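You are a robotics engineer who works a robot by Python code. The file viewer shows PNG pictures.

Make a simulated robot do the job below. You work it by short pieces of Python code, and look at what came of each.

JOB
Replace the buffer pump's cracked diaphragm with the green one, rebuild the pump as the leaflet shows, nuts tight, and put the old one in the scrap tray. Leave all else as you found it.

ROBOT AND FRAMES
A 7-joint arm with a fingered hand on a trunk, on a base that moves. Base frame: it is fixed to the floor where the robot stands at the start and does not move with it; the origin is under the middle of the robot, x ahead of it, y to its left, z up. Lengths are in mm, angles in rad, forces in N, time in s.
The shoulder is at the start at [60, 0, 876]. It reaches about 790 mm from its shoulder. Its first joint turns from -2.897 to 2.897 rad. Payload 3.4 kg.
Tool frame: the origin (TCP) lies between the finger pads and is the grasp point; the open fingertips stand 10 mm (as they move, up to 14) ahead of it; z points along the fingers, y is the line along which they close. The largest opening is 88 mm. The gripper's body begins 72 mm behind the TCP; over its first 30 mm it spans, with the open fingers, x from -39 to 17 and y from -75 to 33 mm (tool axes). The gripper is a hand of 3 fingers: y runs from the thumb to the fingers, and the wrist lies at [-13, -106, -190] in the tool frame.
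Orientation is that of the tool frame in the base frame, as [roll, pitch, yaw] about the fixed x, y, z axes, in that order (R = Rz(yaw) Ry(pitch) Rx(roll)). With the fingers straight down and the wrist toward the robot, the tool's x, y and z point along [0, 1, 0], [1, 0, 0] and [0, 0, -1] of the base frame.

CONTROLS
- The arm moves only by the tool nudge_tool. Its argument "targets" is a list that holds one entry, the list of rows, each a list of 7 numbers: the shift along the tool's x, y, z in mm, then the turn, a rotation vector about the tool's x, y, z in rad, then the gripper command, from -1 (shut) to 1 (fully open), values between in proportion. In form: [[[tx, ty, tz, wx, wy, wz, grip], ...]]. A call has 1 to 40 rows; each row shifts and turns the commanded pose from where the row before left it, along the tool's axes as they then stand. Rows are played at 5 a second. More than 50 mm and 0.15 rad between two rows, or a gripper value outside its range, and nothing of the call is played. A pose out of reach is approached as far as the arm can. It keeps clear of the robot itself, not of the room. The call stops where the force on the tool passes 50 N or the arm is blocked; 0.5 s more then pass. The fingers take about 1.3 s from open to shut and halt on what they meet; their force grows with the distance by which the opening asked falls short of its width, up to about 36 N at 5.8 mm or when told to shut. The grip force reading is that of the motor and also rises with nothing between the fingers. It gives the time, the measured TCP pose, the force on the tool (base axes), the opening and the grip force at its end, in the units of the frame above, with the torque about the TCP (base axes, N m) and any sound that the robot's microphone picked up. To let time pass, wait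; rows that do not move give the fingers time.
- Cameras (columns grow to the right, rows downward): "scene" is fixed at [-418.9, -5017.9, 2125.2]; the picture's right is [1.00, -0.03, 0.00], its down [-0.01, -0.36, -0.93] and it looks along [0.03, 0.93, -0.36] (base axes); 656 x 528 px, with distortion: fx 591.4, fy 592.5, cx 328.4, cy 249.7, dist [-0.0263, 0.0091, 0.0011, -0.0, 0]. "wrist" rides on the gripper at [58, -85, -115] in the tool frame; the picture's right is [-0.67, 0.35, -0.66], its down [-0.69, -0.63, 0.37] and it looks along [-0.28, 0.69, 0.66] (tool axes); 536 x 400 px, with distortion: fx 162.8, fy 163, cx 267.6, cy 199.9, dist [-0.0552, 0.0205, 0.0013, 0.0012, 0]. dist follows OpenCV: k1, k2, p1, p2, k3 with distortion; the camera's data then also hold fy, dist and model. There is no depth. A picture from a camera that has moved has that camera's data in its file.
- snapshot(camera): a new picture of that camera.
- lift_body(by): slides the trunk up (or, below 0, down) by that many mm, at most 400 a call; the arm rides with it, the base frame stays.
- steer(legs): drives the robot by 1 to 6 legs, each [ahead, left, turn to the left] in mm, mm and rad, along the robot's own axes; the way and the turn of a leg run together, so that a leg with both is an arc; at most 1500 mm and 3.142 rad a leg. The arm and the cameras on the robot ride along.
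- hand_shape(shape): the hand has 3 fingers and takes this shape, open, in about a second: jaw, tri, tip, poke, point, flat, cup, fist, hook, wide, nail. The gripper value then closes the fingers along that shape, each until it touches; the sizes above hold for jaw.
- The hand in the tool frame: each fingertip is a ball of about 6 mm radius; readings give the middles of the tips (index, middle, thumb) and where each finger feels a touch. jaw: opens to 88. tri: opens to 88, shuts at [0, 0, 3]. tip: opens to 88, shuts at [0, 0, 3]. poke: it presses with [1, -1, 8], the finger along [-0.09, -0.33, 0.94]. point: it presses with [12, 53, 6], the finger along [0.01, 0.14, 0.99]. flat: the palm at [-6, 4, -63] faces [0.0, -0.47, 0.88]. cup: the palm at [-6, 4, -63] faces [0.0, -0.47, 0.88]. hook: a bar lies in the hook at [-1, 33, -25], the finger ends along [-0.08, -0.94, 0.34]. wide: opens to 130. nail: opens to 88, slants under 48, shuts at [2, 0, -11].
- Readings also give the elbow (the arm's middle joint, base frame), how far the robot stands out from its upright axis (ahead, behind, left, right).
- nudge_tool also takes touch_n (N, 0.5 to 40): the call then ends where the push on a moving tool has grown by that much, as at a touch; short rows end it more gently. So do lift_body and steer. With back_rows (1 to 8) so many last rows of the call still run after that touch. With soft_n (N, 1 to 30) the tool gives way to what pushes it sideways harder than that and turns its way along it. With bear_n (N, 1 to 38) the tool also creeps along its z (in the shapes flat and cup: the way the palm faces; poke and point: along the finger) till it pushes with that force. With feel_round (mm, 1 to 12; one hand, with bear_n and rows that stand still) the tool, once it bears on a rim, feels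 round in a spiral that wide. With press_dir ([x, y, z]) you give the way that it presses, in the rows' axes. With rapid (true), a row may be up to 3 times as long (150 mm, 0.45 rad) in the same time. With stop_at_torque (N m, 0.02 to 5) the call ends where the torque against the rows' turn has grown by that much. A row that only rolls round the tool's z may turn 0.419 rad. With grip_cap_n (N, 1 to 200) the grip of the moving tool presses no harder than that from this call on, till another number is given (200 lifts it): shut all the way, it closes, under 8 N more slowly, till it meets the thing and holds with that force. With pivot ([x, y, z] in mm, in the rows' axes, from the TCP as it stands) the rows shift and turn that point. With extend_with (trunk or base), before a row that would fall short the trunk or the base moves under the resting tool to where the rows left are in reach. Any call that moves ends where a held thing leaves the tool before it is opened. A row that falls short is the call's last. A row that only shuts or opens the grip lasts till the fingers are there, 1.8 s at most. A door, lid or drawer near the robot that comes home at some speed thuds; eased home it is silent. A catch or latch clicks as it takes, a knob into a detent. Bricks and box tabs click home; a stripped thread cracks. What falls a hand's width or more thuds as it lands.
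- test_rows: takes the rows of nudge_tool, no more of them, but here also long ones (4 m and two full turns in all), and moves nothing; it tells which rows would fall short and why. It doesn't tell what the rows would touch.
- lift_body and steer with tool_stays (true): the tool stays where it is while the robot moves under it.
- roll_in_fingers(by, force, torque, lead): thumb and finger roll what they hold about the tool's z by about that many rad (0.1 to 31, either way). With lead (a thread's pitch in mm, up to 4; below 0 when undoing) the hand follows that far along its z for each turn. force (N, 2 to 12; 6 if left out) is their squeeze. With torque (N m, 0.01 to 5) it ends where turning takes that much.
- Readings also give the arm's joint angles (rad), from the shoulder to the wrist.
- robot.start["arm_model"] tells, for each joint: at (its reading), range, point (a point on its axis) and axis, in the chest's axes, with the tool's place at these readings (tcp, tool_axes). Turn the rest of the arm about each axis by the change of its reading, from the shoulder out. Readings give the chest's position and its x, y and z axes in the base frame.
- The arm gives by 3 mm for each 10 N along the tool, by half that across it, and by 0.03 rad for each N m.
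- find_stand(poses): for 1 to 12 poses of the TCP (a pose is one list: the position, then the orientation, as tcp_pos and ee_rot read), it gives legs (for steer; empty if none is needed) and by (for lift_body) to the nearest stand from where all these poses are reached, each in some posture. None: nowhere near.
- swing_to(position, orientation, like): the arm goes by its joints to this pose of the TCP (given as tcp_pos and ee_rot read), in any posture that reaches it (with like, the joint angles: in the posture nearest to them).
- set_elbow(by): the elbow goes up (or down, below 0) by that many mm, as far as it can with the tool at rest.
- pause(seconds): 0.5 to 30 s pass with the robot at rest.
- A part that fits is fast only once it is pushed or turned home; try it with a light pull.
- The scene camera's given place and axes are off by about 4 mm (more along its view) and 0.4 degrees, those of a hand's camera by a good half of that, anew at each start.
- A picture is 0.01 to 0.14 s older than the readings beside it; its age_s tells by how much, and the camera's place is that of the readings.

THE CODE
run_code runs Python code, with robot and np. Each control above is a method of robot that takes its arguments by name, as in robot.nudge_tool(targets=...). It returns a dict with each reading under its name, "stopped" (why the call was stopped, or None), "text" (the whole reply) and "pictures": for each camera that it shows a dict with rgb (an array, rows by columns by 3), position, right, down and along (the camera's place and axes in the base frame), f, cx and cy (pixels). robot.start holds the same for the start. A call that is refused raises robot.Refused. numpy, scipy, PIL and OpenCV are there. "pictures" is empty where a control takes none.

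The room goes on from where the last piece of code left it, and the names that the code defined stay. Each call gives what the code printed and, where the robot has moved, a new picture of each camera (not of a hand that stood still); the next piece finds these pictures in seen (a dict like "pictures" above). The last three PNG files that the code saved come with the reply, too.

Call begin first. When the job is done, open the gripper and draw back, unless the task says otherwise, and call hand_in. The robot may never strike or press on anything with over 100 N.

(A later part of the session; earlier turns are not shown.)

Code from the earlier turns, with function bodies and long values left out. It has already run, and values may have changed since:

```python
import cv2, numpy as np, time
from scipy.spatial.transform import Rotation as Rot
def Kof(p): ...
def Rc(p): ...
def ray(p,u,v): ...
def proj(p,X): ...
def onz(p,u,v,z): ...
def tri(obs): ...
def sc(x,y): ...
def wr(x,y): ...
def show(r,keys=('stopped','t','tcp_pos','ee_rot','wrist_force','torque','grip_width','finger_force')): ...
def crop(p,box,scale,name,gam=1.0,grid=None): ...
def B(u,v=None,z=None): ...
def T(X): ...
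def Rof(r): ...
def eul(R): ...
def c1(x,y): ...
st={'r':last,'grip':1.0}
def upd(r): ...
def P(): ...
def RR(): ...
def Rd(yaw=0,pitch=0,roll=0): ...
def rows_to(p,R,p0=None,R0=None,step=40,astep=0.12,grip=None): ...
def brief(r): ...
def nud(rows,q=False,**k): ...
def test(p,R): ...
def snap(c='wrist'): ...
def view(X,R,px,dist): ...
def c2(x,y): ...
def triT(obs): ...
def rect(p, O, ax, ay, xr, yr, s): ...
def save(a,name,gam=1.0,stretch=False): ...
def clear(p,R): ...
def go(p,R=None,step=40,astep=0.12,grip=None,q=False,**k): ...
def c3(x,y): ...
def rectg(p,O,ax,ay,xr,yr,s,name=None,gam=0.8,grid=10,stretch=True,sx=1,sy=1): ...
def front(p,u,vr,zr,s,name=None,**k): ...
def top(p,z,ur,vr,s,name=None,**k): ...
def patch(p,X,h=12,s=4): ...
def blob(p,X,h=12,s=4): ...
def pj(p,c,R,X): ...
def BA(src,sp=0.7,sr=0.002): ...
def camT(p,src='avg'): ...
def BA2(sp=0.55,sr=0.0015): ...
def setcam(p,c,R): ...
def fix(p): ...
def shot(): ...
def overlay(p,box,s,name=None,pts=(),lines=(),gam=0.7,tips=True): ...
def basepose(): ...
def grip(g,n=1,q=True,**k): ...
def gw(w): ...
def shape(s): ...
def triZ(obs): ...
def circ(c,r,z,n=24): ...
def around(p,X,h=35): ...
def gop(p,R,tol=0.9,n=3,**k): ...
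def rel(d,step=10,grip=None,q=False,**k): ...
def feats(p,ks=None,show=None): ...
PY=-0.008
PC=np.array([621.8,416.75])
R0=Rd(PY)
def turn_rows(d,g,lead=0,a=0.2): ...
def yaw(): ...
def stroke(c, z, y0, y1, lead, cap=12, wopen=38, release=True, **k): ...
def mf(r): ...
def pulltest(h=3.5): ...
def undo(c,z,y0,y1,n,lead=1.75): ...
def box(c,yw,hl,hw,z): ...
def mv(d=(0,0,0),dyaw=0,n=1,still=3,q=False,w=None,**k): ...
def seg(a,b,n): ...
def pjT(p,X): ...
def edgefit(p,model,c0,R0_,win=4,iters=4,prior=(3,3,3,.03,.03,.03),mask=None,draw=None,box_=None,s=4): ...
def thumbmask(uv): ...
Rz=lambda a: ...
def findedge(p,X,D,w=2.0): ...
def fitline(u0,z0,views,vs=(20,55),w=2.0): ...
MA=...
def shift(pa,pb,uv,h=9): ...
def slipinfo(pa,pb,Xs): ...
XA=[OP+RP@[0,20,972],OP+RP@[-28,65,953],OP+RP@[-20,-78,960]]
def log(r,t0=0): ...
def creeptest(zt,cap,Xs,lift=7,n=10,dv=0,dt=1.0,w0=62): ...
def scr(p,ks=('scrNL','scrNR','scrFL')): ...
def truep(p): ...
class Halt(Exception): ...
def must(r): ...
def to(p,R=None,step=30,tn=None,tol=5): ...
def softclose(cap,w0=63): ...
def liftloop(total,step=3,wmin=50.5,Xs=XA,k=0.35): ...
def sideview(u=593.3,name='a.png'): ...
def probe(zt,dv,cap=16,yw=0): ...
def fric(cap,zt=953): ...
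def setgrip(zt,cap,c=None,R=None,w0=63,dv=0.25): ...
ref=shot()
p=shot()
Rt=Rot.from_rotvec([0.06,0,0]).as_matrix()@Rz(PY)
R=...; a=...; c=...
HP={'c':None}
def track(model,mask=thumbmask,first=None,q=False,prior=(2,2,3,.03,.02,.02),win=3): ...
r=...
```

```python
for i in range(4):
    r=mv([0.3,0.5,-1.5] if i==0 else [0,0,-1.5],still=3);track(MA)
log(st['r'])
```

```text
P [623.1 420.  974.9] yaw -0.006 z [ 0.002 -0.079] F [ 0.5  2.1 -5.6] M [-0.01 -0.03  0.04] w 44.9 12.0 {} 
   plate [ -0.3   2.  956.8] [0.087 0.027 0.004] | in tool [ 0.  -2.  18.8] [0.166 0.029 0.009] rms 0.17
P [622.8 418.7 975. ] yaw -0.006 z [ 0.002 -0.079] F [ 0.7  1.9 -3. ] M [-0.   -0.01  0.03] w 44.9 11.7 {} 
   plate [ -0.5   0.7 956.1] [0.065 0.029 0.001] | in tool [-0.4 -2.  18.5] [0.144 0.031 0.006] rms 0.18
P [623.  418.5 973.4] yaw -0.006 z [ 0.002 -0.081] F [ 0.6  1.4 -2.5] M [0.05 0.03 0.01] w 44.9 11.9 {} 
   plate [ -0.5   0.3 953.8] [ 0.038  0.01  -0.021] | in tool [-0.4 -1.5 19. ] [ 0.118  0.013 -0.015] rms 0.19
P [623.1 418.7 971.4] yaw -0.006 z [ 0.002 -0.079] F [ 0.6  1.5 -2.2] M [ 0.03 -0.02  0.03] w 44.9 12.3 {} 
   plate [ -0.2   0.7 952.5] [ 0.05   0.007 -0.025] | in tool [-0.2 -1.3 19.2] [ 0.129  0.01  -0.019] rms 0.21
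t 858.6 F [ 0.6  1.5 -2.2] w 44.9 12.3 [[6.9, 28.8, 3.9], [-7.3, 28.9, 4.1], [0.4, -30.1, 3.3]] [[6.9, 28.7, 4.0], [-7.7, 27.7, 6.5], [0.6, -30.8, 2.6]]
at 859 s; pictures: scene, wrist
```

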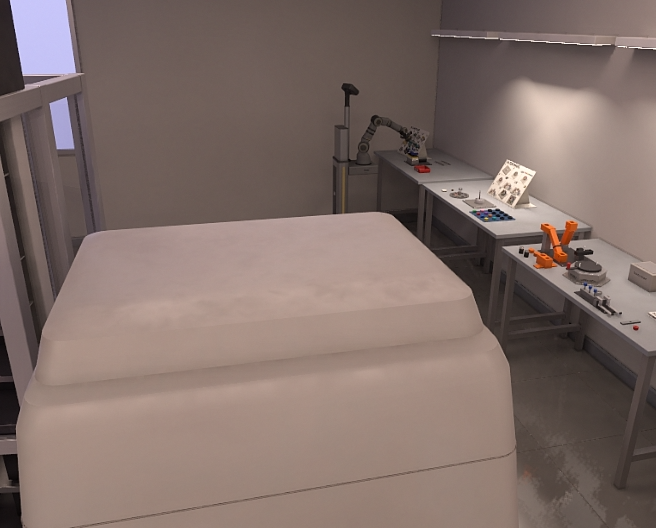

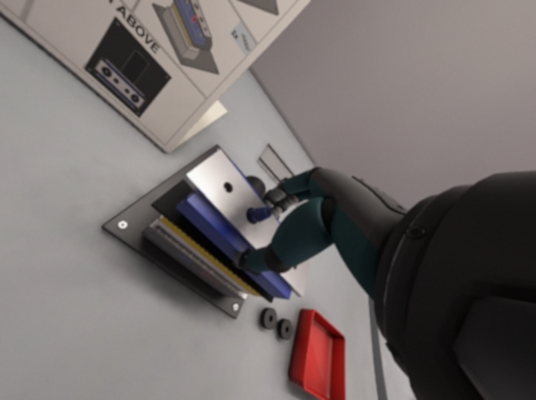

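```python
def servo(model,dz,n,wt,zstop=None,k=0.4,tiltmax=0.04,stepz=None,mask=thumbmask,slipmax=2.5):
    c,R=HP['w'];z0=HP['c'][2]
    for i in range(n):
        f=mf(st['r']);w=Rot.from_matrix(R).as_rotvec()
        d=np.where(abs(f)>0.6,np.clip(f*k,-1,1),0);roll=-0.7*w[0] if abs(w[0])>0.012 else 0
        extra=f[2]+wt   # >0: pushed up, <0: held down
        if abs(w[0])<tiltmax and extra*np.sign(dz)>-1.0: d[2]=dz
        elif extra*np.sign(dz)<-1.3: d[2]=-np.sign(dz)*1.0
        else: d[2]=0
        r=mv(d,w=[np.clip(roll,-.03,.03),0,0],n=2,still=3,touch_n=7);c,R=track(model,mask)
        if r['stopped'] or abs(HP['c'][2]-z0)>slipmax or r['grip_width']<40: print('halt');return False
        if zstop is not None and (c[2]-zstop)*np.sign(dz)>0: return True
    return None
ok=servo(MA,2.5,14,2.7,zstop=968);save(HP['a'],'a.png');print(ok)
```

```text
P [623.1 418.6 971.4] yaw -0.005 z [ 0.005 -0.109] F [ 0.6  2.1 -2.2] M [0.03 0.   0.06] w 44.9 11.6 {} 
   plate [ -0.7   0.3 952.2] [ 0.058  0.012 -0.017] | in tool [ 0.3 -1.7 19. ] [ 0.167  0.018 -0.012] rms 0.20
P [621.6 419.2 971.1] yaw -0.015 z [ 0.005 -0.142] F [ 0.1  0.1 -2.7] M [0.   0.02 0.02] w 45.0 11.6 {} 
   plate [ -1.3   0.7 951.6] [ 0.038  0.013 -0.013] | in tool [ 0.6 -1.6 19.2] [0.179 0.021 0.003] rms 0.18
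P [623.9 421.5 973.4] yaw -0.007 z [ 0.005 -0.166] F [ 0.4 -0.3 -2.8] M [0.02 0.01 0.01] w 45.0 11.8 {} 
   plate [ -0.1   0.5 952.5] [-0.004  0.007 -0.021] | in tool [-0.4 -1.2 21.1] [ 0.163  0.015 -0.013] rms 0.24
P [622.  420.6 975.9] yaw -0.007 z [ 0.005 -0.164] F [ 2.5  0.1 -3.2] M [-0.01 -0.02 -0.01] w 44.8 11.4 {} 
   plate [ -0.7  -0.2 954.5] [ 0.016  0.01  -0.015] | in tool [-0.6 -1.2 21.4] [ 0.182  0.017 -0.006] rms 0.21
P [622.4 420.  978.7] yaw -0.006 z [ 0.002 -0.179] F [ 0.2  0.6 -2.3] M [ 0.03 -0.03  0.08] w 44.8 11.8 {} 
   plate [  0.2  -1.1 957.3] [ 0.021 -0.    -0.031] | in tool [-0.1 -1.1 21.8] [ 0.201  0.005 -0.025] rms 0.21
halt
False
at 865 s; pictures: scene, wrist, a.png
```

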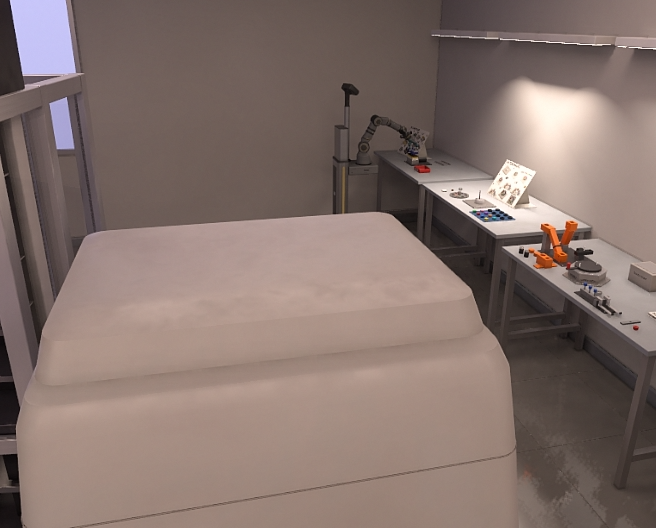

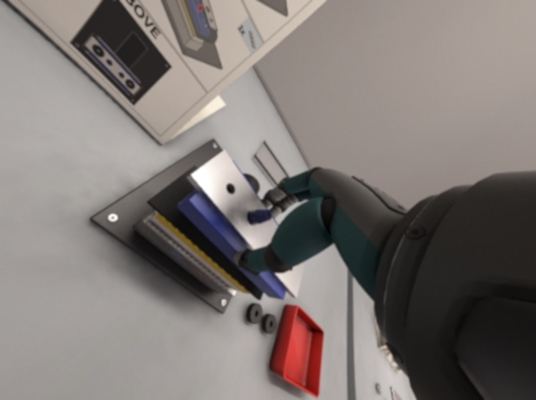

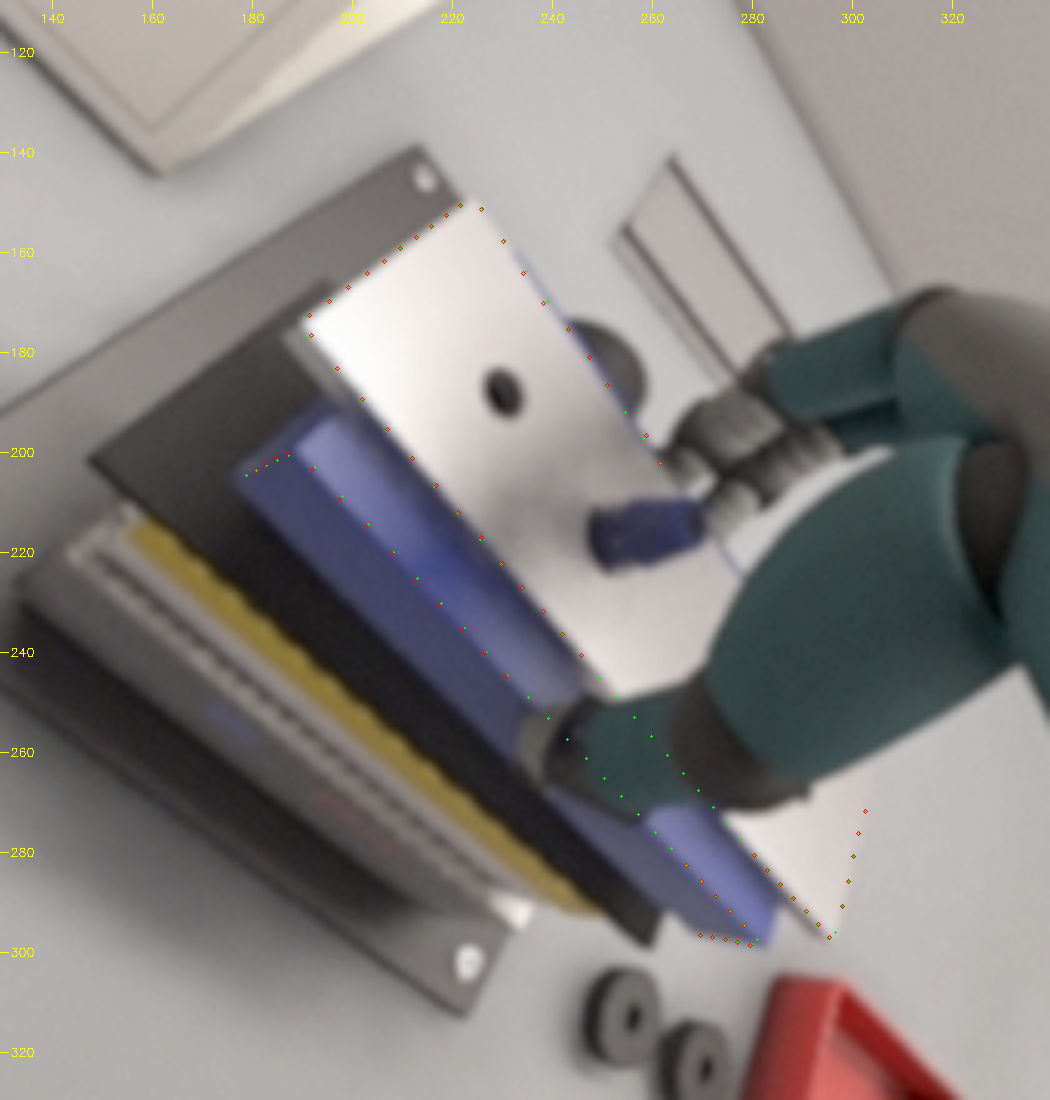

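```python
for i in range(12):
    r=mv([0,0,-3],n=1,still=2,touch_n=6)
    if mf(r)[2]>0.5 or r['stopped']: break
track(MA)
must(grip(gw(70),3))
to([PC[0],PC[1]+3,1010],RR(),step=10,tn=4)
to([*PC,1015],R0)
p=shot();c,R,rms,a=edgefit(p,MA,[*PC,936],Rz(PY),win=4,iters=6,prior=(2,2,4,.02,.02,.02),mask=thumbmask,draw=True,s=5);print((c-[*PC,934]).round(1),Rot.from_matrix(R).as_rotvec().round(3),rms);save(a,'a.png')
```

```text
P [621.8 420.  978. ] yaw -0.006 z [ 0.002 -0.179] F [ 0.3  1.1 -1.7] M [0.   0.   0.03] w 44.8 11.8 {} 
P [623.9 420.5 974.3] yaw -0.008 z [ 0.    -0.179] F [ 0.2  0.2 -2.6] M [-0.01 -0.01  0.  ] w 45.0 11.9 {} 
P [622.6 420.5 972.2] yaw -0.010 z [-0.   -0.18] F [ 3.8  0.4 -0.2] M [-0.   -0.02 -0.06] w 40.7 12.2 {} 
P [623.7 421.5 968.8] yaw -0.009 z [ 0.002 -0.18 ] F [ 3.2 -0.2 -0.5] M [-0.04 -0.03  0.  ] w 39.1 11.9 {} 
STOP P [623.8 421.6 968.6] yaw -0.009 z [ 0.002 -0.18 ] F [ 2.3 -0.8  6.2] M [-0.   -0.01 -0.05] w 39.3 11.6 {} stopped in row 3: the force on the tool changed by as much as was aske
   plate [ -1.1   1.3 944.4] [ 0.045  0.166 -0.019] | in tool [ 1.1 -3.5 24.2] [0.225 0.171 0.005] rms 0.24
at [ 620.4  418.1 1009.3] yaw -0.007 w 71.6 0.0 F [ 0.2 -0.6  0.1]
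at [ 622.7  417.  1015.2] yaw -0.010 w 71.6 0.1 F [-0.   0.4 -0.1]
[-0.6 -0.6  0.8] [-0.014  0.01  -0.012] 0.07179519392914979
at 874 s; pictures: scene, wrist, a.png
```

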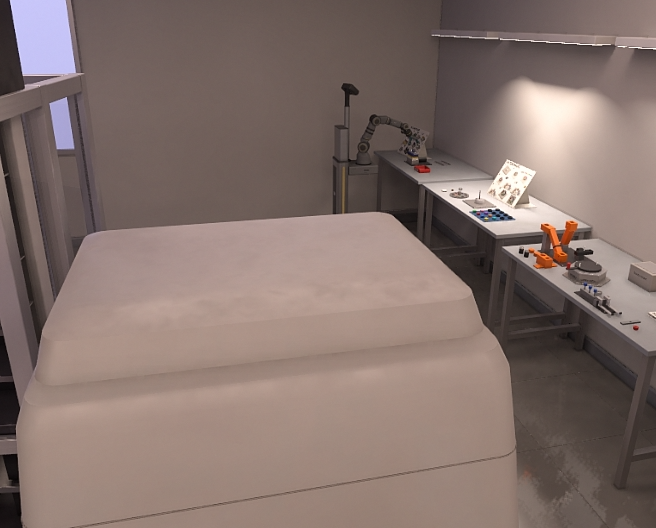

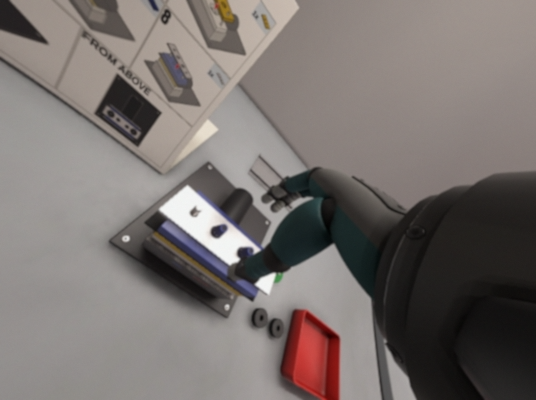

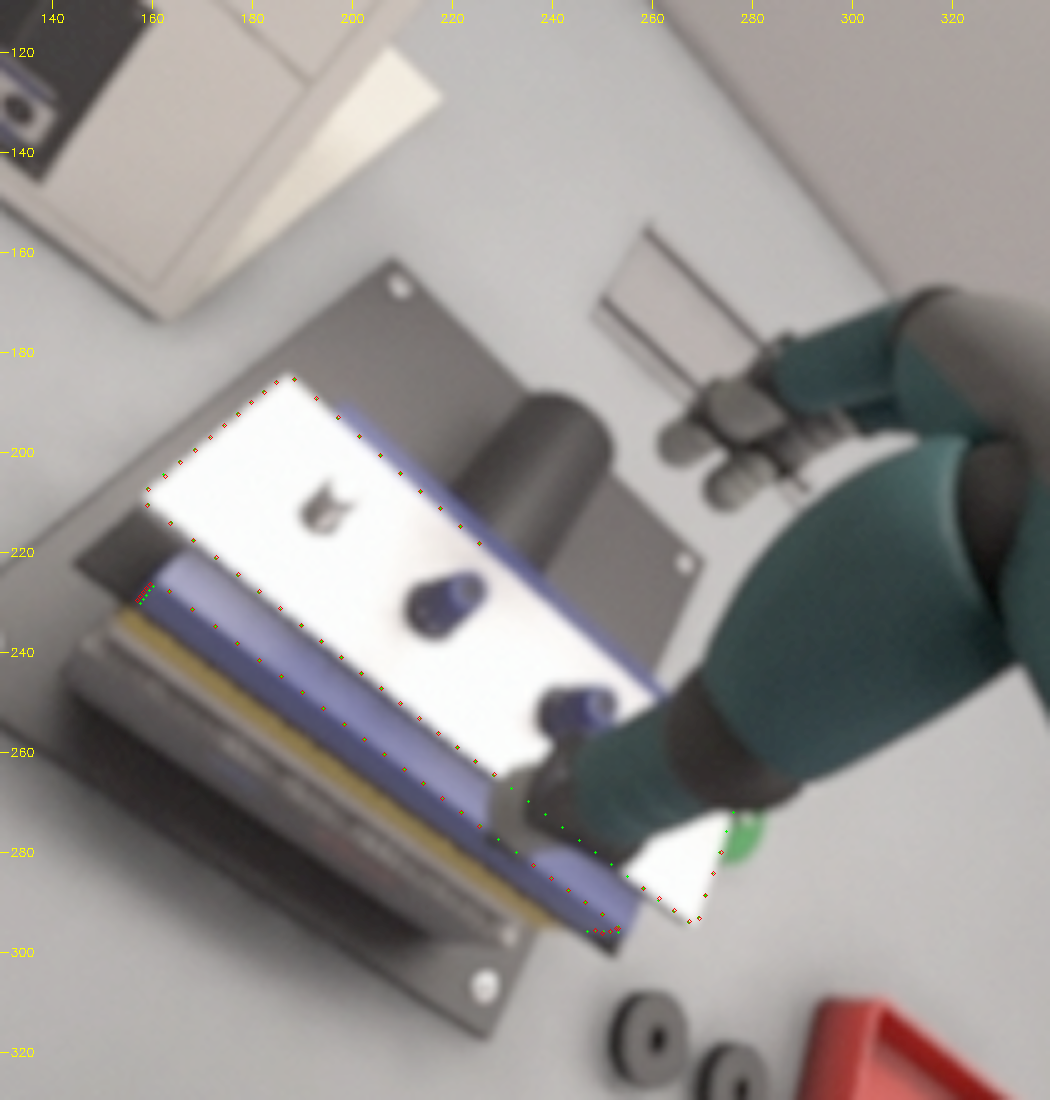

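```python
def probe2(zt,dv,cap=20):
    tgt=[PC[0]+0.2,PC[1]+dv,zt]
    for r in [nud(rows_to(tgt,R0,step=5),q=True,touch_n=4)]: must(r)
    if np.linalg.norm(P()-tgt)>1.3: must(nud(rows_to(P()+0.7*(tgt-P()),RR()),q=True,touch_n=4))
    must(grip(gw(63),1,grip_cap_n=cap)); r=must(grip(-1,6));p=shot()
    t=np.array(r['fingertips']);tc=np.array([x if x is not None else [np.nan]*3 for x in r['touch']])
    print('zc %.1f dv %.1f'%(p['tcp'][2]-3.2-934,truep(p)[1]-PC[1]),'gap',abs(t[:,1]-tc[:,1]).round(1),'sum %.1f'%(t[:2,1].mean()-t[2,1]),'dz',(tc[:,2]-t[:,2]).round(1),'F',mf(r).round(1))
    must(grip(gw(68),3))
to([*PC,970],R0,step=10,tn=4)
for zt in (955,953.5,952,950,948,946,944,942,940.5): probe2(zt,0)
```

```text
at [620.6 418.7 971.3] yaw -0.010 w 71.6 0.1 F [1.5 0.6 0.1]
zc 17.7 dv -1.4 gap [1.6 3.3 4.1] sum 64.2 dz [ 0.7  0.6 -1.1] F [ 0.6 -0.2  0. ]
zc 17.6 dv 1.8 gap [0.1 0.8 0.5] sum 59.1 dz [-0.9  3.9  0. ] F [-0.3  0.8  0.7]
zc 13.6 dv 0.4 gap [0.5 1.7 2.6] sum 61.5 dz [0.6 0.1 0.4] F [ 0.2 -0.  -0.3]
zc 13.2 dv 1.4 gap [3.6 2.5 2.6] sum 64.2 dz [-0.4 -0.5  0.3] F [ 0.3  0.1 -0. ]
zc 10.9 dv 0.9 gap [0.4 0.2 0.2] sum 58.6 dz [-0.5  3.9 -0.3] F [0.9 1.  0.9]
zc 9.0 dv 0.2 gap [0.3 0.8 3.7] sum 61.6 dz [-0.3  0.4 -0.4] F [ 0.  -0.4  0.1]
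zc 6.7 dv 0.0 gap [1.9 1.1 3.4] sum 63.4 dz [-0.3  0.7  0.4] F [0.8 0.2 0. ]
zc 5.9 dv -2.0 gap [0.  0.8 0.3] sum 58.3 dz [1.2 0.  1. ] F [-0.3 -0.6  0.7]
zc 5.8 dv -1.1 gap [1.6 0.5 1.5] sum 57.5 dz [0.2 0.2 1.4] F [-0.1 -2.3  3.5]
at 931 s; pictures: scene, wrist
```

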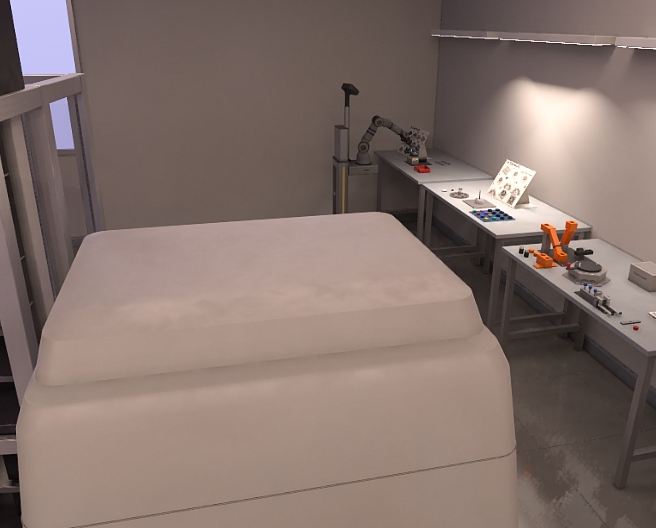

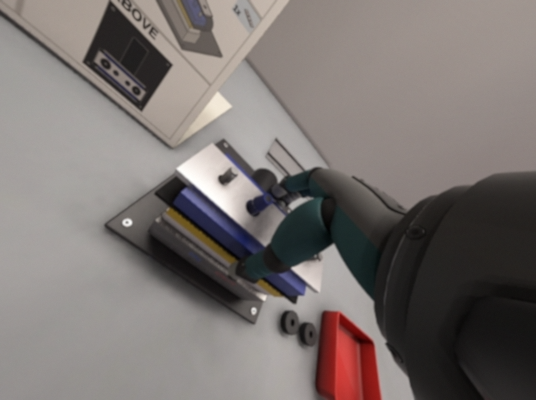

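```python
to([*PC,1020],R0,step=10,tn=4)
r=upd(robot.lift_body(by=-60,tool_stays=True));brief(r);print(r['trunk travel left (down, up)'])
def seated():
    p=shot();c,R,rms,a=edgefit(p,MA,[*PC,936],Rz(PY),win=4,iters=6,prior=(2,2,4,.02,.02,.02),mask=thumbmask,draw=True,s=5);s=scr(p)
    print('head',(c-[*PC,934]-[*s,0]).round(1),Rot.from_matrix(R).as_rotvec().round(3),round(rms,2));return a
save(seated(),'a.png')
for h in (10,10,10,-30):
    r=upd(robot.lift_body(by=h,touch_n=4));p=shot();print(r['t'],truep(p).round(1),p['tcp'].round(1),round(yaw(),3),r['joint angles'])
```

```text
at [ 620.6  416.4 1018.1] yaw -0.009 w 69.6 0.1 F [ 1.1  0.5 -0.4]
stop None t 935.8 P [ 621.2  418.  1019. ] yaw -0.007 zax [ 0.004 -0.003 -1.   ] F [-0.3 -0.5  0.4] M [ 0.03  0.01 -0.02] w 69.6 ff 0.0 {}
[-453.0, 137.0]
head [ 0.9  0.7 -0.7] [-0.055 -0.007 -0.018] 0.32
937.2 [621.1 418. ] [ 620.1  418.7 1028. ] -0.007 [0.496, 0.215, 0.616, 1.569, -0.253, 0.759, 0.204]
938.6 [620.7 417.8] [ 620.9  418.2 1037.8] -0.007 [0.487, 0.211, 0.602, 1.569, -0.244, 0.757, 0.197]
939.8 [621.3 418. ] [ 621.4  417.2 1047.5] -0.007 [0.49, 0.215, 0.609, 1.566, -0.25, 0.761, 0.202]
942.2 [620.7 418.2] [ 621.3  418.2 1019.3] -0.007 [0.492, 0.215, 0.611, 1.571, -0.251, 0.757, 0.202]
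at 942 s; pictures: scene, wrist, a.png
```

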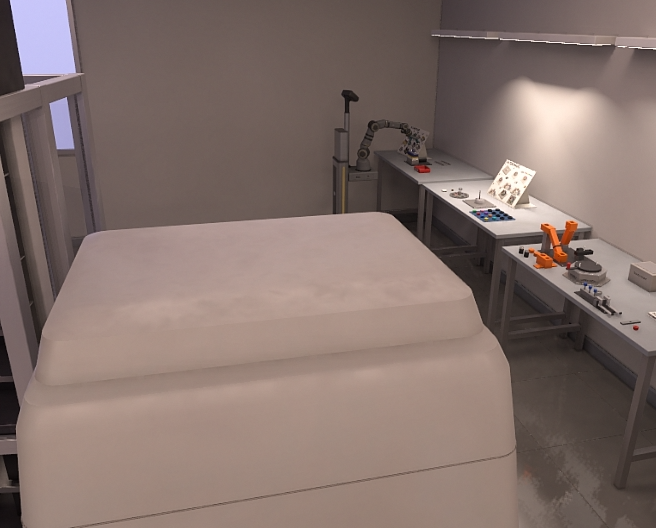

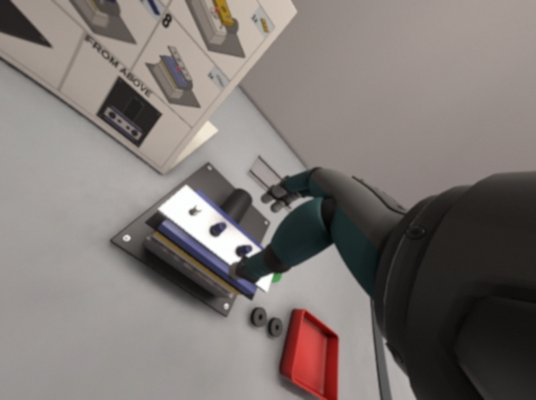

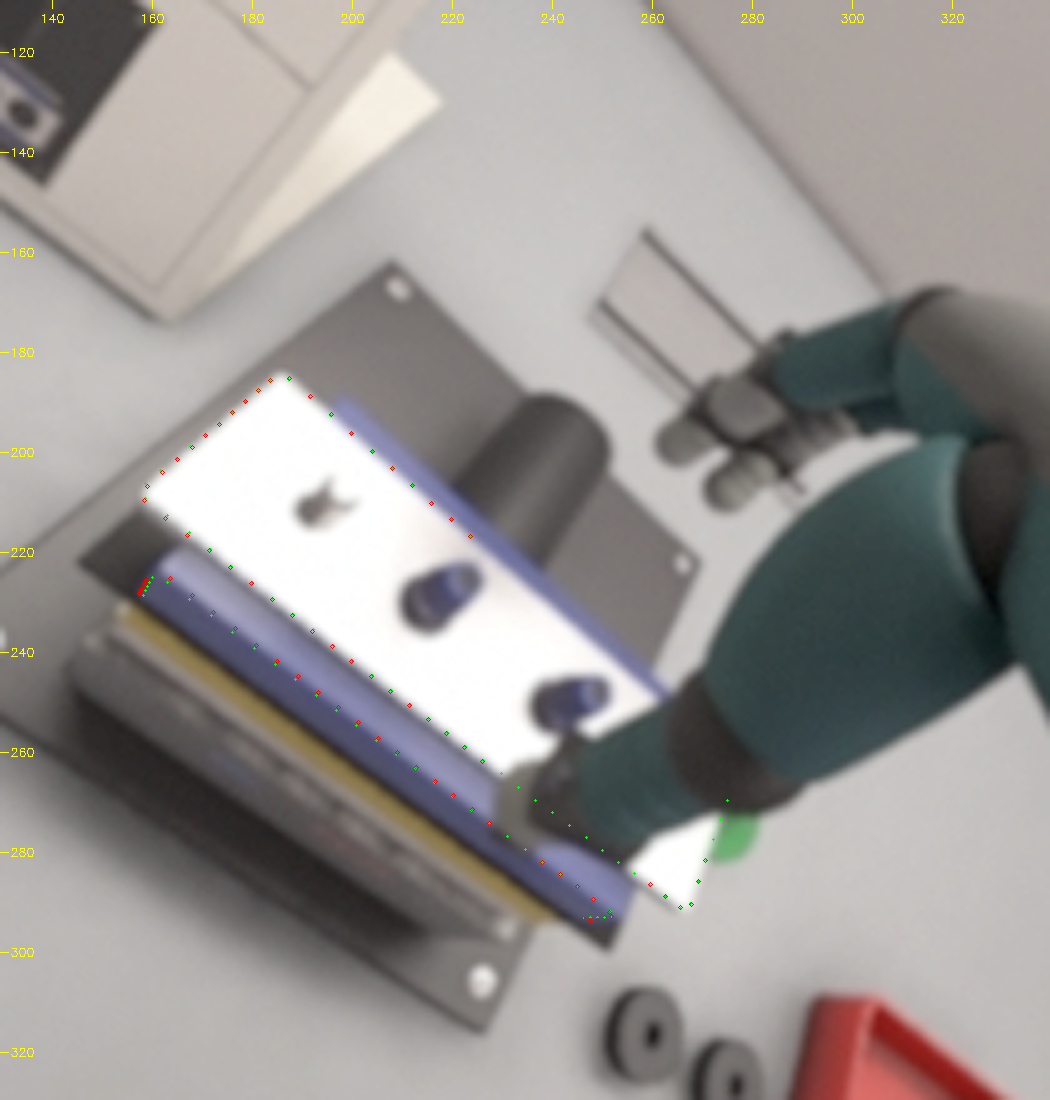

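```python
def center(tgt,R,n=4,tol=0.5,ks=('scrNL','scrNR','scrFL')):
    tgt=np.array(tgt,float)
    for i in range(n):
        p=shot();cur=np.r_[p['tcp'][:2]-scr(p,ks),p['tcp'][2]];e=tgt-cur;w=Rot.from_matrix(R@p['R'].T).as_rotvec()
        if np.linalg.norm(e[:2])<tol and abs(e[2])<1 and abs(w[2])<0.005: break
        must(mv(0.75*e,w=0.6*w,still=1,q=True,touch_n=4))
    p=shot();print('centred',truep(p).round(1),p['tcp'][2].round(1),'yaw %.3f'%yaw());return p
def body(h,tn=3,q=False):
    r=upd(robot.lift_body(by=float(h),touch_n=tn));s=r['stopped']
    r2=upd(robot.pause(seconds=0.5))
    if not q: print(('STOP ' if s else '')+'P',P().round(1),'F',mf(r2).round(1),'M',T(r2['torque']).round(2),'w',r2['grip_width'],r2['finger_force'],(s or '')[:50])
    return s
to([*PC,970],R0,step=12,tn=4);to([*PC,945],R0,step=5,tn=4)
center([PC[0],416.4,944.5],R0)
must(grip(gw(62),1,grip_cap_n=5)); must(grip(-1,4));must(grip(-1,3,grip_cap_n=9));log(st['r'])
ref=shot();track(MA,first=(np.array([*PC,934]),Rz(PY)))
for h,tn in ((7,6),(5,3),(5,3),(5,3),(5,3),(5,3)):
    s=body(h,tn);track(MA);print('      ',slipinfo(ref,HP['p'],XA))
    if s: break
```

```text
at [621.7 416.9 969.5] yaw -0.006 w 69.6 0.2 F [ 0.  -0.3 -0.5]
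at [620.1 417.  943.9] yaw -0.007 w 69.6 0.1 F [ 0.1 -0.4  0.3]
centred [621.8 416.8] 944.7 yaw -0.007
t 950.7 F [-0.2  0.3 -0.1] w 53.0 9.1 [[6.8, 34.1, 2.7], [-8.2, 33.0, 2.5], [0.4, -31.5, 3.0]] [[7.5, 29.8, 3.0], [-7.3, 30.3, 3.0], [0.0, -27.6, 3.1]]
   plate [  0.6   1.  933.7] [-0.04   0.001 -0.026] | in tool [ 1.   0.9 10.7] [-0.038 -0.003 -0.02 ] rms 0.46
STOP P [623.2 415.2 947.1] F [ 0.2 -2.1  2.7] M [ 0.   -0.03 -0.04] w 47.3 8.8 the force on the tool changed by as much as was as
   plate [  1.6   1.  933.2] [-0.048 -0.014 -0.038] | in tool [ 2.6  0.7 13.6] [-0.045 -0.016 -0.03 ] rms 0.45
       [-3.5   0.33] dn 3.5 | [-3.33  0.33] dn 3.3 | [-3.33  1.17] dn 3.6
at 952 s; pictures: scene, wrist
```

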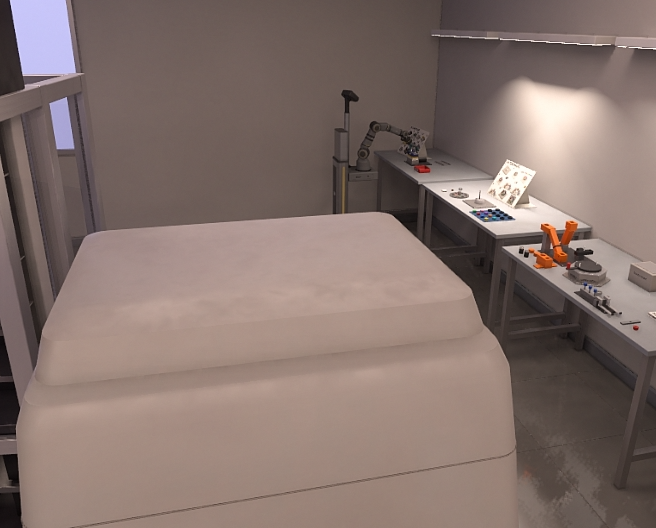

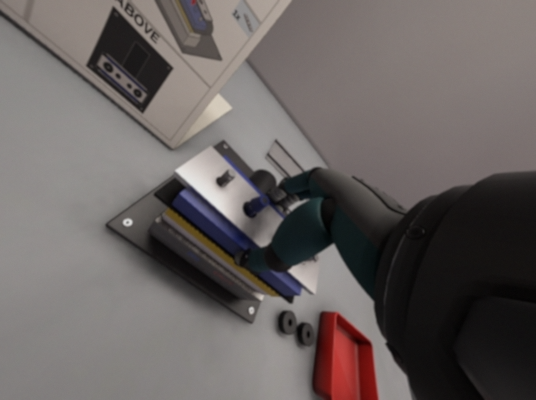

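```python
must(grip(gw(68),3))
center([PC[0],416.4,945.5],R0)
must(grip(gw(62),1,grip_cap_n=5)); must(grip(-1,4));must(grip(-1,3,grip_cap_n=9));log(st['r'])
ref=shot()
for i in range(12):
    r=mv([0,0,0.6],still=2,q=True);p=shot();t=np.array(r['fingertips']);tc=np.array([x if x is not None else [np.nan]*3 for x in r['touch']])
    print('z %.1f'%p['tcp'][2],'F',mf(r).round(1),'w',r['grip_width'],r['finger_force'],'gap',abs(t[:,1]-tc[:,1]).round(1),slipinfo(ref,p,XA))
    if r['grip_width']<49: break
p=shot()
save(np.hstack([overlay(x,(225,175,305,285),8,gam=0.55,tips=False) for x in (ref,p)]),'a.png')
```

```text
centred [622.  416.3] 945.6 yaw -0.007
t 956.9 F [0.7 0.1 0.1] w 53.4 9.1 [[6.2, 33.3, 3.9], [-7.1, 33.5, 3.2], [0.7, -33.4, 3.6]] [[6.7, 30.8, 4.2], [-7.5, 28.5, 2.4], [0.2, -28.6, 3.3]]
z 945.6 F [ 0.4 -0.8 -0.2] w 53.4 9.0 gap [3.1 4.1 4.4] [0.17 0.17] dn -0.1 | [0.17 0.17] dn 0.0 | [0.   0.17] dn -0.0
z 945.4 F [ 0.2 -1.4 -1.2] w 53.4 9.2 gap [3.8 4.2 4.5] [-0.17  0.33] dn 0.3 | [0.  0.5] dn 0.6 | [0. 0.] dn 0.0
z 945.8 F [ 0.1 -2.  -1.2] w 53.4 9.0 gap [4.3 4.4 4.1] [-0.17  0.33] dn 0.3 | [0.  0.5] dn 0.6 | [0.17 0.17] dn -0.2
z 947.4 F [ 0.4 -0.4 -1.1] w 52.8 8.8 gap [4.6 3.3 4.7] [-0.83  0.17] dn 0.9 | [-0.5   0.33] dn 0.8 | [ 0.17 -0.33] dn -0.2
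z 948.4 F [-0.  -0.7 -2.5] w 49.7 9.2 gap [2.6 1.3 3.3] [-1.17  1.5 ] dn 1.9 | [-1.33  2.  ] dn 3.4 | [-0.83 -0.17] dn 0.9
z 948.5 F [ 1.  -1.1 -2.5] w 48.6 9.1 gap [3.7 1.5 1.7] [-2.17  2.  ] dn 3.2 | [-2.5   2.67] dn 5.2 | [-0.33  0.17] dn 0.4
at 961 s; pictures: scene, wrist, a.png
```

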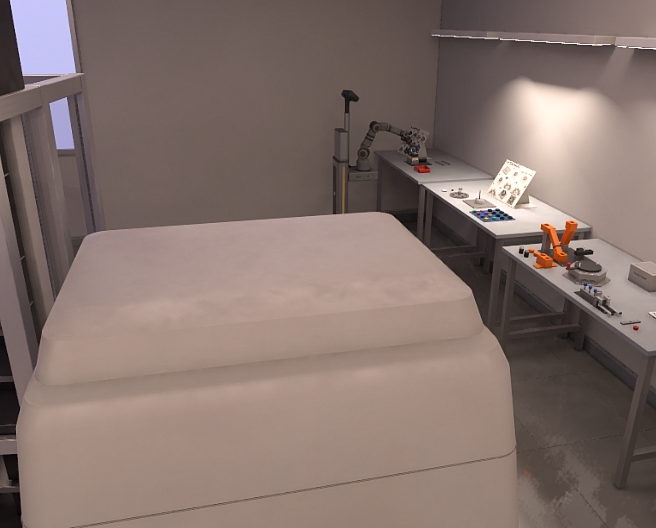

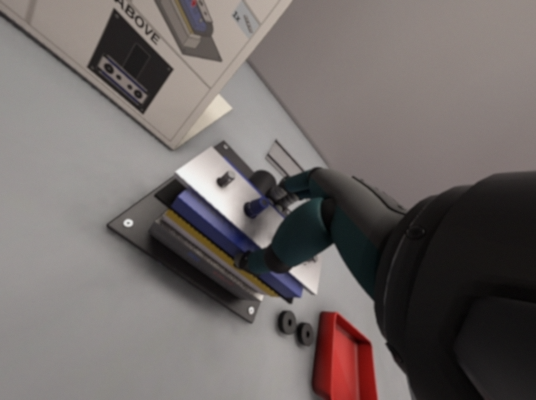

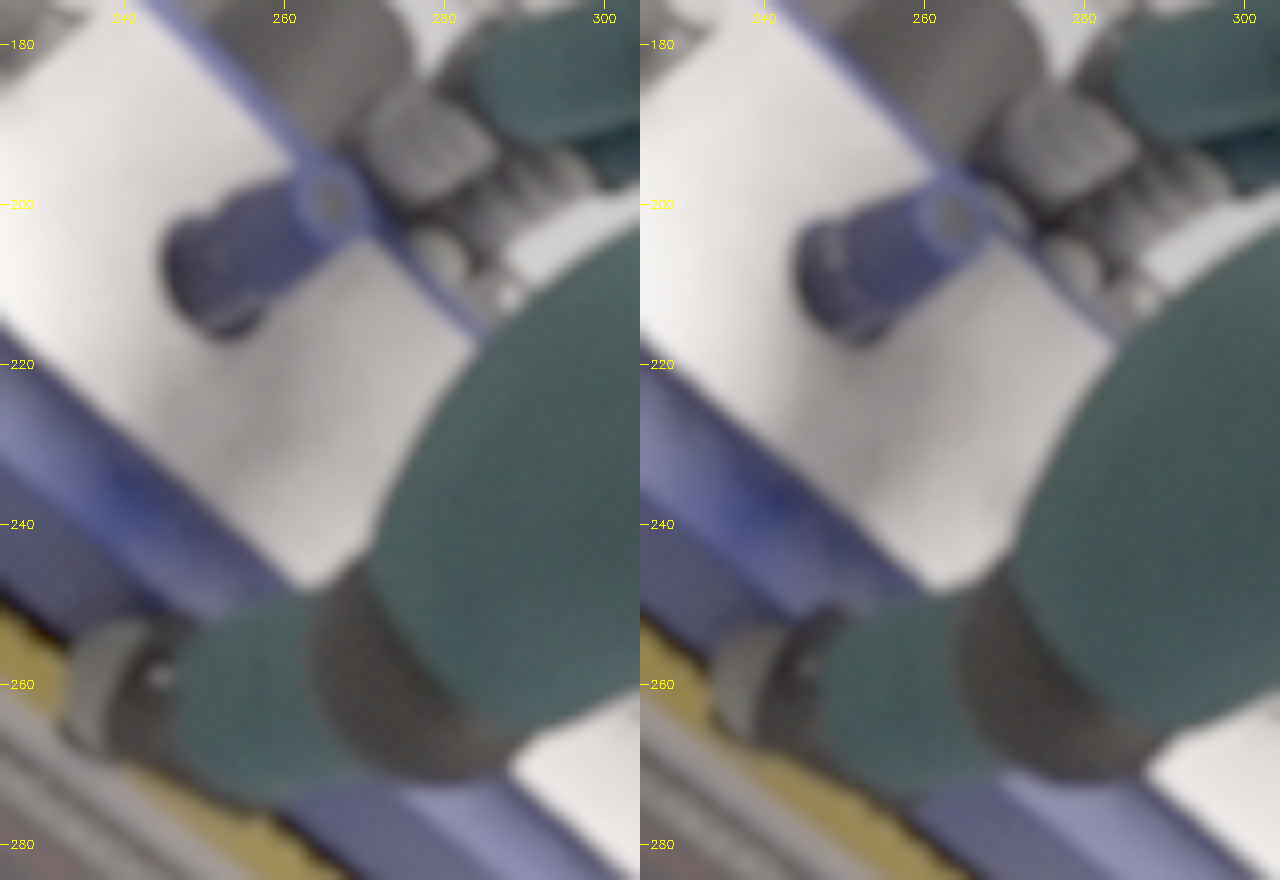

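```python
def gaps(r=None):
    r=r or st['r'];t=np.array(r['fingertips']);tc=np.array([x if x is not None else [np.nan]*3 for x in (r.get('touch') or [None]*3)])
    return 'gap %s dz %s'%(abs(t[:,1]-tc[:,1]).round(1),(tc[:,2]-t[:,2]).round(1))
mv([0,0,-2],q=True);must(grip(gw(68),3))
center([PC[0],416.5,943.3],R0)
must(grip(-1,5,grip_cap_n=24));print(gaps(),mf(st['r']));must(grip(-1,3,grip_cap_n=10));log(st['r'])
ref=shot();track(MA,first=(np.array([*PC,934]),Rz(PY)))
def null(k=0.4,th=0.7,n=3):
    for i in range(n):
        f=mf(st['r']);d=np.where(abs(f)>th,np.clip(f*k,-1,1),0);d[2]=0
        if not d.any(): break
        mv(d,still=3)
null()
for h,tn in ((3,7),(3,5),(3,4),(4,4),(4,4),(4,4)):
    s=body(h,tn);track(MA);print('      ',slipinfo(ref,HP['p'],XA),gaps())
    if s: break
    null()
```

```text
centred [622.  416.6] 942.8 yaw -0.007
gap [1.3 2.6 3.5] dz [-0.2  0.6 -0.3] [ 0.129 -0.017  0.09 ]
t 968.4 F [ 0.9 -0.8  0.8] w 45.3 10.5 [[7.7, 29.2, 2.1], [-7.1, 29.2, 3.5], [0.0, -29.7, 2.2]] [[7.1, 28.5, 2.7], [-6.9, 29.7, 3.0], [-0.2, -29.1, 2.6]]
   plate [ -0.2   1.1 934.8] [-0.014  0.006 -0.015] | in tool [ 1.8 -1.1  8.8] [-0.012  0.005 -0.007] rms 0.18
P [623.1 414.5 943.2] yaw -0.009 z [-0.001 -0.003] F [ 2.  -3.5  2.2] M [ 0.01 -0.02 -0.04] w 45.8 10.2 {} 
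P [623.2 414.3 943.1] yaw -0.009 z [-0.001 -0.002] F [ 1.7 -2.1  2.5] M [ 0.03 -0.01 -0.02] w 45.8 10.4 {} 
P [622.4 414.1 943.4] yaw -0.007 z [-0.003 -0.002] F [-0.2 -1.5  1.3] M [-0.02 -0.02 -0.01] w 45.2 10.3 {} 
P [623.7 414.8 944.4] F [ 0.1 -2.6 -2.9] M [-0.06 -0.04 -0.07] w 45.0 10.0 
   plate [  0.4   1.6 933.4] [-0.029 -0.004 -0.023] | in tool [ 3.3 -1.6 10.7] [-0.027 -0.009 -0.015] rms 0.22
       [-2.33  0.17] dn 2.3 | [-3.17  0.5 ] dn 3.2 | [-2.17  1.  ] dn 2.3 gap [0.5 1.4 2.1] dz [-0.3  2.1  1. ]
P [623.5 414.6 944.8] yaw -0.007 z [-0.005 -0.002] F [ 0.2 -0.9 -2.8] M [ 0.01 -0.01 -0.01] w 45.0 9.9 {} 
P [623.5 414.6 944.9] yaw -0.007 z [-0.005 -0.003] F [ 0.3  0.  -1.2] M [ 0.02  0.03 -0.03] w 45.3 9.9 {} 
P [623.3 412.1 947.4] F [-0.1 -1.3 -3. ] M [-0.02 -0.01 -0.02] w 45.3 10.4 
   plate [ -0.7  -0.  934.5] [-0.03  -0.004 -0.019] | in tool [ 4.2 -1.8 12.7] [-0.027 -0.009 -0.012] rms 0.22
       [-5.67  0.67] dn 5.7 | [-5.67  1.17] dn 6.1 | [-4.83  0.33] dn 5.2 gap [1.4 0.7 2. ] dz [-0.5  3.5  0.7]
P [623.1 411.8 947.2] yaw -0.007 z [-0.005 -0.002] F [ 0.2 -0.1 -2.4] M [-0.02 -0.01 -0.02] w 45.3 10.1 {} 
P [623.4 412.8 950.5] F [ 0.7 -1.1 -3.2] M [-0.05 -0.02  0.  ] w 45.3 10.2 
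   plate [ -0.2   0.6 936.7] [-0.041 -0.006 -0.016] | in tool [ 4.2 -1.6 13.6] [-0.038 -0.01  -0.01 ] rms 0.19
       [-6.83  0.83] dn 6.9 | [-6.5   1.83] dn 7.5 | [-5.    0.17] dn 5.4 gap [0.2 0.6 1.9] dz [0.2 2.9 0.6]
P [623.3 412.5 950.3] yaw -0.007 z [-0.005 -0.002] F [ 0.3  0.1 -2.7] M [-0.02  0.01 -0.05] w 45.3 10.2 {} 
P [623.1 412.  954.2] F [ 0.4 -0.2 -2.6] M [-0.03 -0.01 -0.01] w 45.3 10.1 
   plate [ -0.   -0.5 939.5] [-0.067 -0.009 -0.019] | in tool [ 4.2 -1.5 14.3] [-0.064 -0.013 -0.011] rms 0.19
       [-8.    0.17] dn 7.7 | [-7.83  2.5 ] dn 9.4 | [-4.33  0.  ] dn 4.7 gap [0.7 0.2 2.4] dz [-0.3  3.9  0.2]
P [623.8 412.4 957.4] F [ 0.3 -1.3 -2.8] M [-0.06  0.01  0.01] w 45.3 9.9 
   plate [ -0.2  -0.2 942.4] [-0.057 -0.009 -0.015] | in tool [ 4.1 -1.6 15. ] [-0.055 -0.014 -0.008] rms 0.20
       [-8.    0.17] dn 7.7 | [-8.    2.83] dn 9.9 | [-5.5  -0.17] dn 6.0 gap [0.6 0.9 1.4] dz [-0.4  2.4  0.1]
P [622.8 412.2 958.9] yaw -0.009 z [-0.005 -0.003] F [-0.1 -0.3 -2.8] M [-0.03 -0.   -0.01] w 45.3 10.0 {} 
P [624.6 412.6 962.6] F [-1.3 -0.4 -3. ] M [-0.01  0.   -0.03] w 45.3 9.8 
   plate [  1.1   0.1 946.5] [-0.058 -0.01  -0.024] | in tool [ 4.5 -1.7 15.6] [-0.055 -0.015 -0.018] rms 0.17
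       [-8.  0.] dn 7.6 | [-8.  2.] dn 9.0 | [-6.5   0.67] dn 7.1 gap [0.9 1.  0.2] dz [-0.6  1.5 -0.3]
P [623.4 411.2 963.2] yaw -0.007 z [-0.005 -0.003] F [-0.5 -0.1 -2.9] M [0. 0. 0.] w 45.3 10.0 {}
at 985 s; pictures: scene, wrist
```

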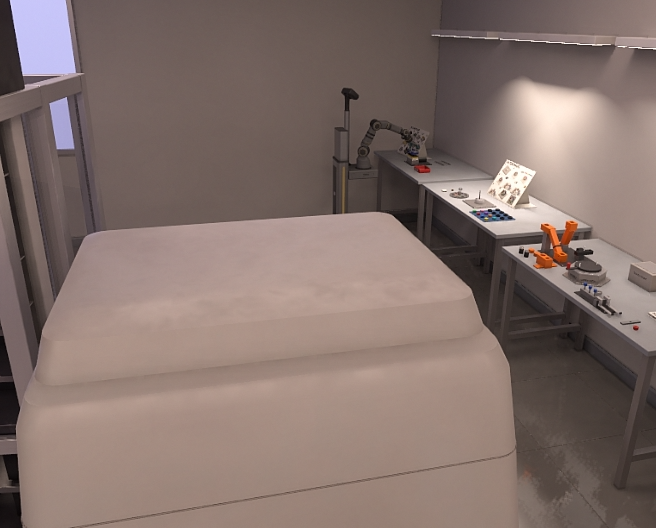

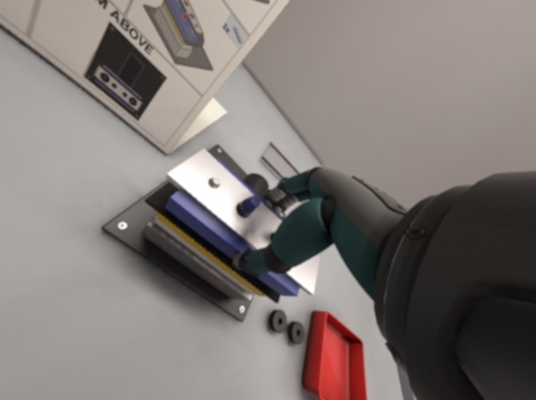

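```python
def putback(n=14):
    for i in range(n):
        r=mv([0,0,-3],n=1,still=2,touch_n=6,q=True)
        if mf(r)[2]>0.5 or r['stopped']: break
    print('down',P().round(1),mf(r).round(1))
    must(grip(gw(68),3))
putback()
mv([0,3,0],q=True)
def check(z0=936):
    p=shot();c,R,rms,a=edgefit(p,MA,[*PC,z0],Rz(PY),win=4,iters=6,prior=(2,2,4,.02,.02,.02),mask=thumbmask,draw=True,s=5);s=scr(p)
    print('head',(c-[*PC,934]-[*s,0]).round(1),Rot.from_matrix(R).as_rotvec().round(3),round(rms,2));return c,R,a
c,R,a=check();save(a,'a.png')
```

```text
down [622.2 412.3 948.8] [-0.6 -1.5  2. ]
head [-1.1  0.7  0.9] [ 0.     0.026 -0.006] 0.08
at 991 s; pictures: scene, wrist, a.png
```

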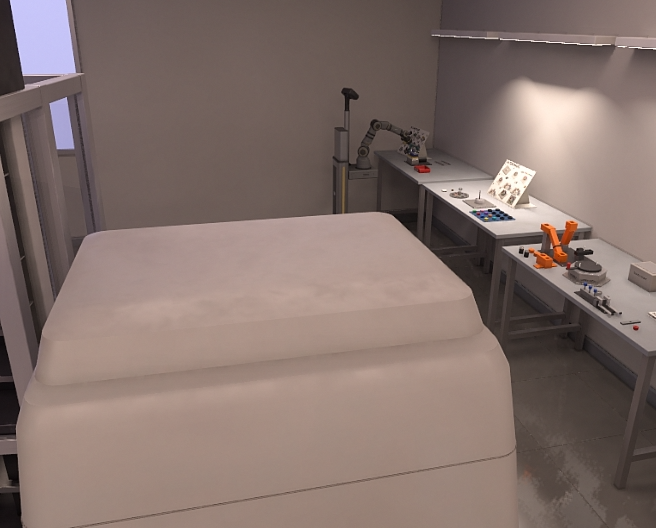

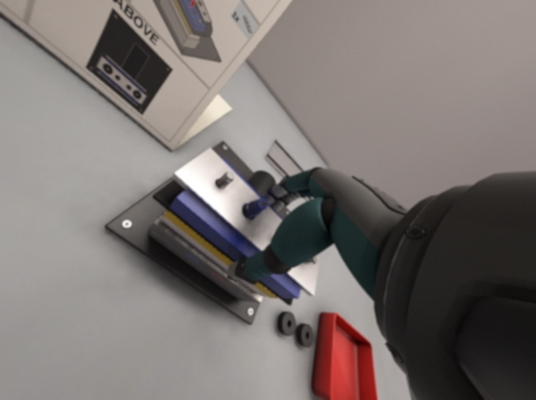

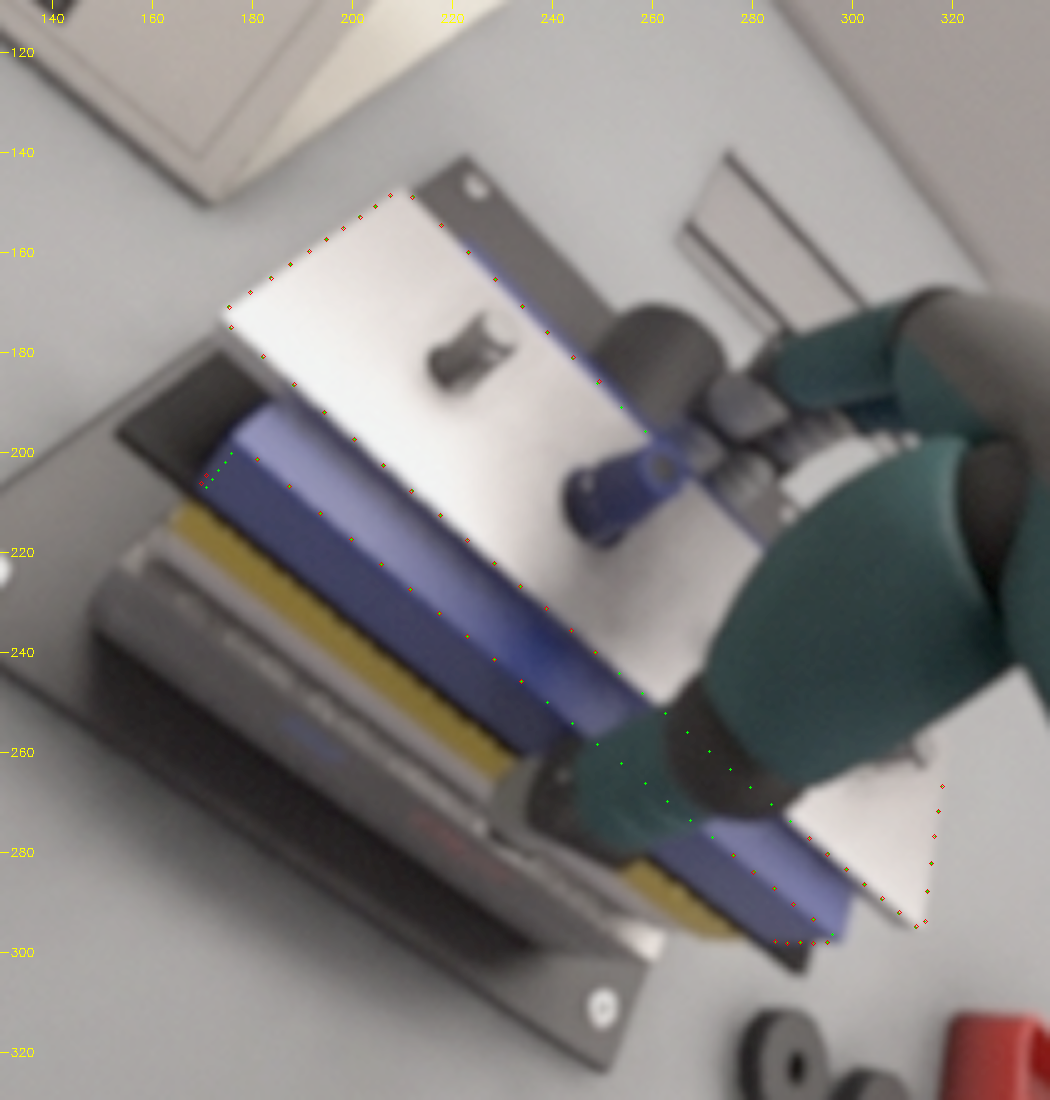

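```python
def attempt(zt,cap,steps,v=416.7,z0=934,model=None,Xs=None,wmin=49.5):
    model=model or MA; Xs=Xs or XA
    center([PC[0],v,zt],R0)
    must(grip(gw(62),1,grip_cap_n=5)); must(grip(-1,4))
    if cap>5: must(grip(-1,3,grip_cap_n=cap))
    print(st['r']['grip_width'],gaps(),mf(st['r']).round(1))
    global ref
    ref=shot();track(model,first=(np.array([*PC,z0]),Rz(PY)))
    for h,tn in steps:
        s=body(h,tn);track(model);print('      ',slipinfo(ref,HP['p'],Xs),gaps())
        if s or st['r']['grip_width']<wmin: return False
        null()
    return True
attempt(940.3,9,((3,7),(3,5),(3,4),(4,4),(4,4),(4,4),(4,4)))
save(HP['a'],'a.png')
```

```text
centred [621.9 416.7] 940.9 yaw -0.007
52.8 gap [3.9 3.5 4.1] dz [-0.4  0.8  1. ] [ 0.2 -0.   0.4]
   plate [ -1.1  -0.2 934.5] [ 0.002  0.025 -0.005] | in tool [ 0.9 -1.4  5.9] [0.001 0.029 0.001] rms 0.10
STOP P [622.2 414.8 943.1] F [ 1.8 -2.3  1.5] M [ 0.03 -0.01 -0.03] w 46.2 9.0 the force on the tool changed by as much as was as
   plate [  0.3   0.3 934. ] [-0.026  0.001 -0.02 ] | in tool [ 2.1 -0.4  9.1] [-0.026  0.006 -0.013] rms 0.22
       [-2.67  0.5 ] dn 2.7 | [-2.17  1.17] dn 2.9 | [-2.67  0.33] dn 2.8 gap [0.3 1.4 1.1] dz [-0.5  0.2  0.3]
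at 998 s; pictures: scene, wrist, a.png
```

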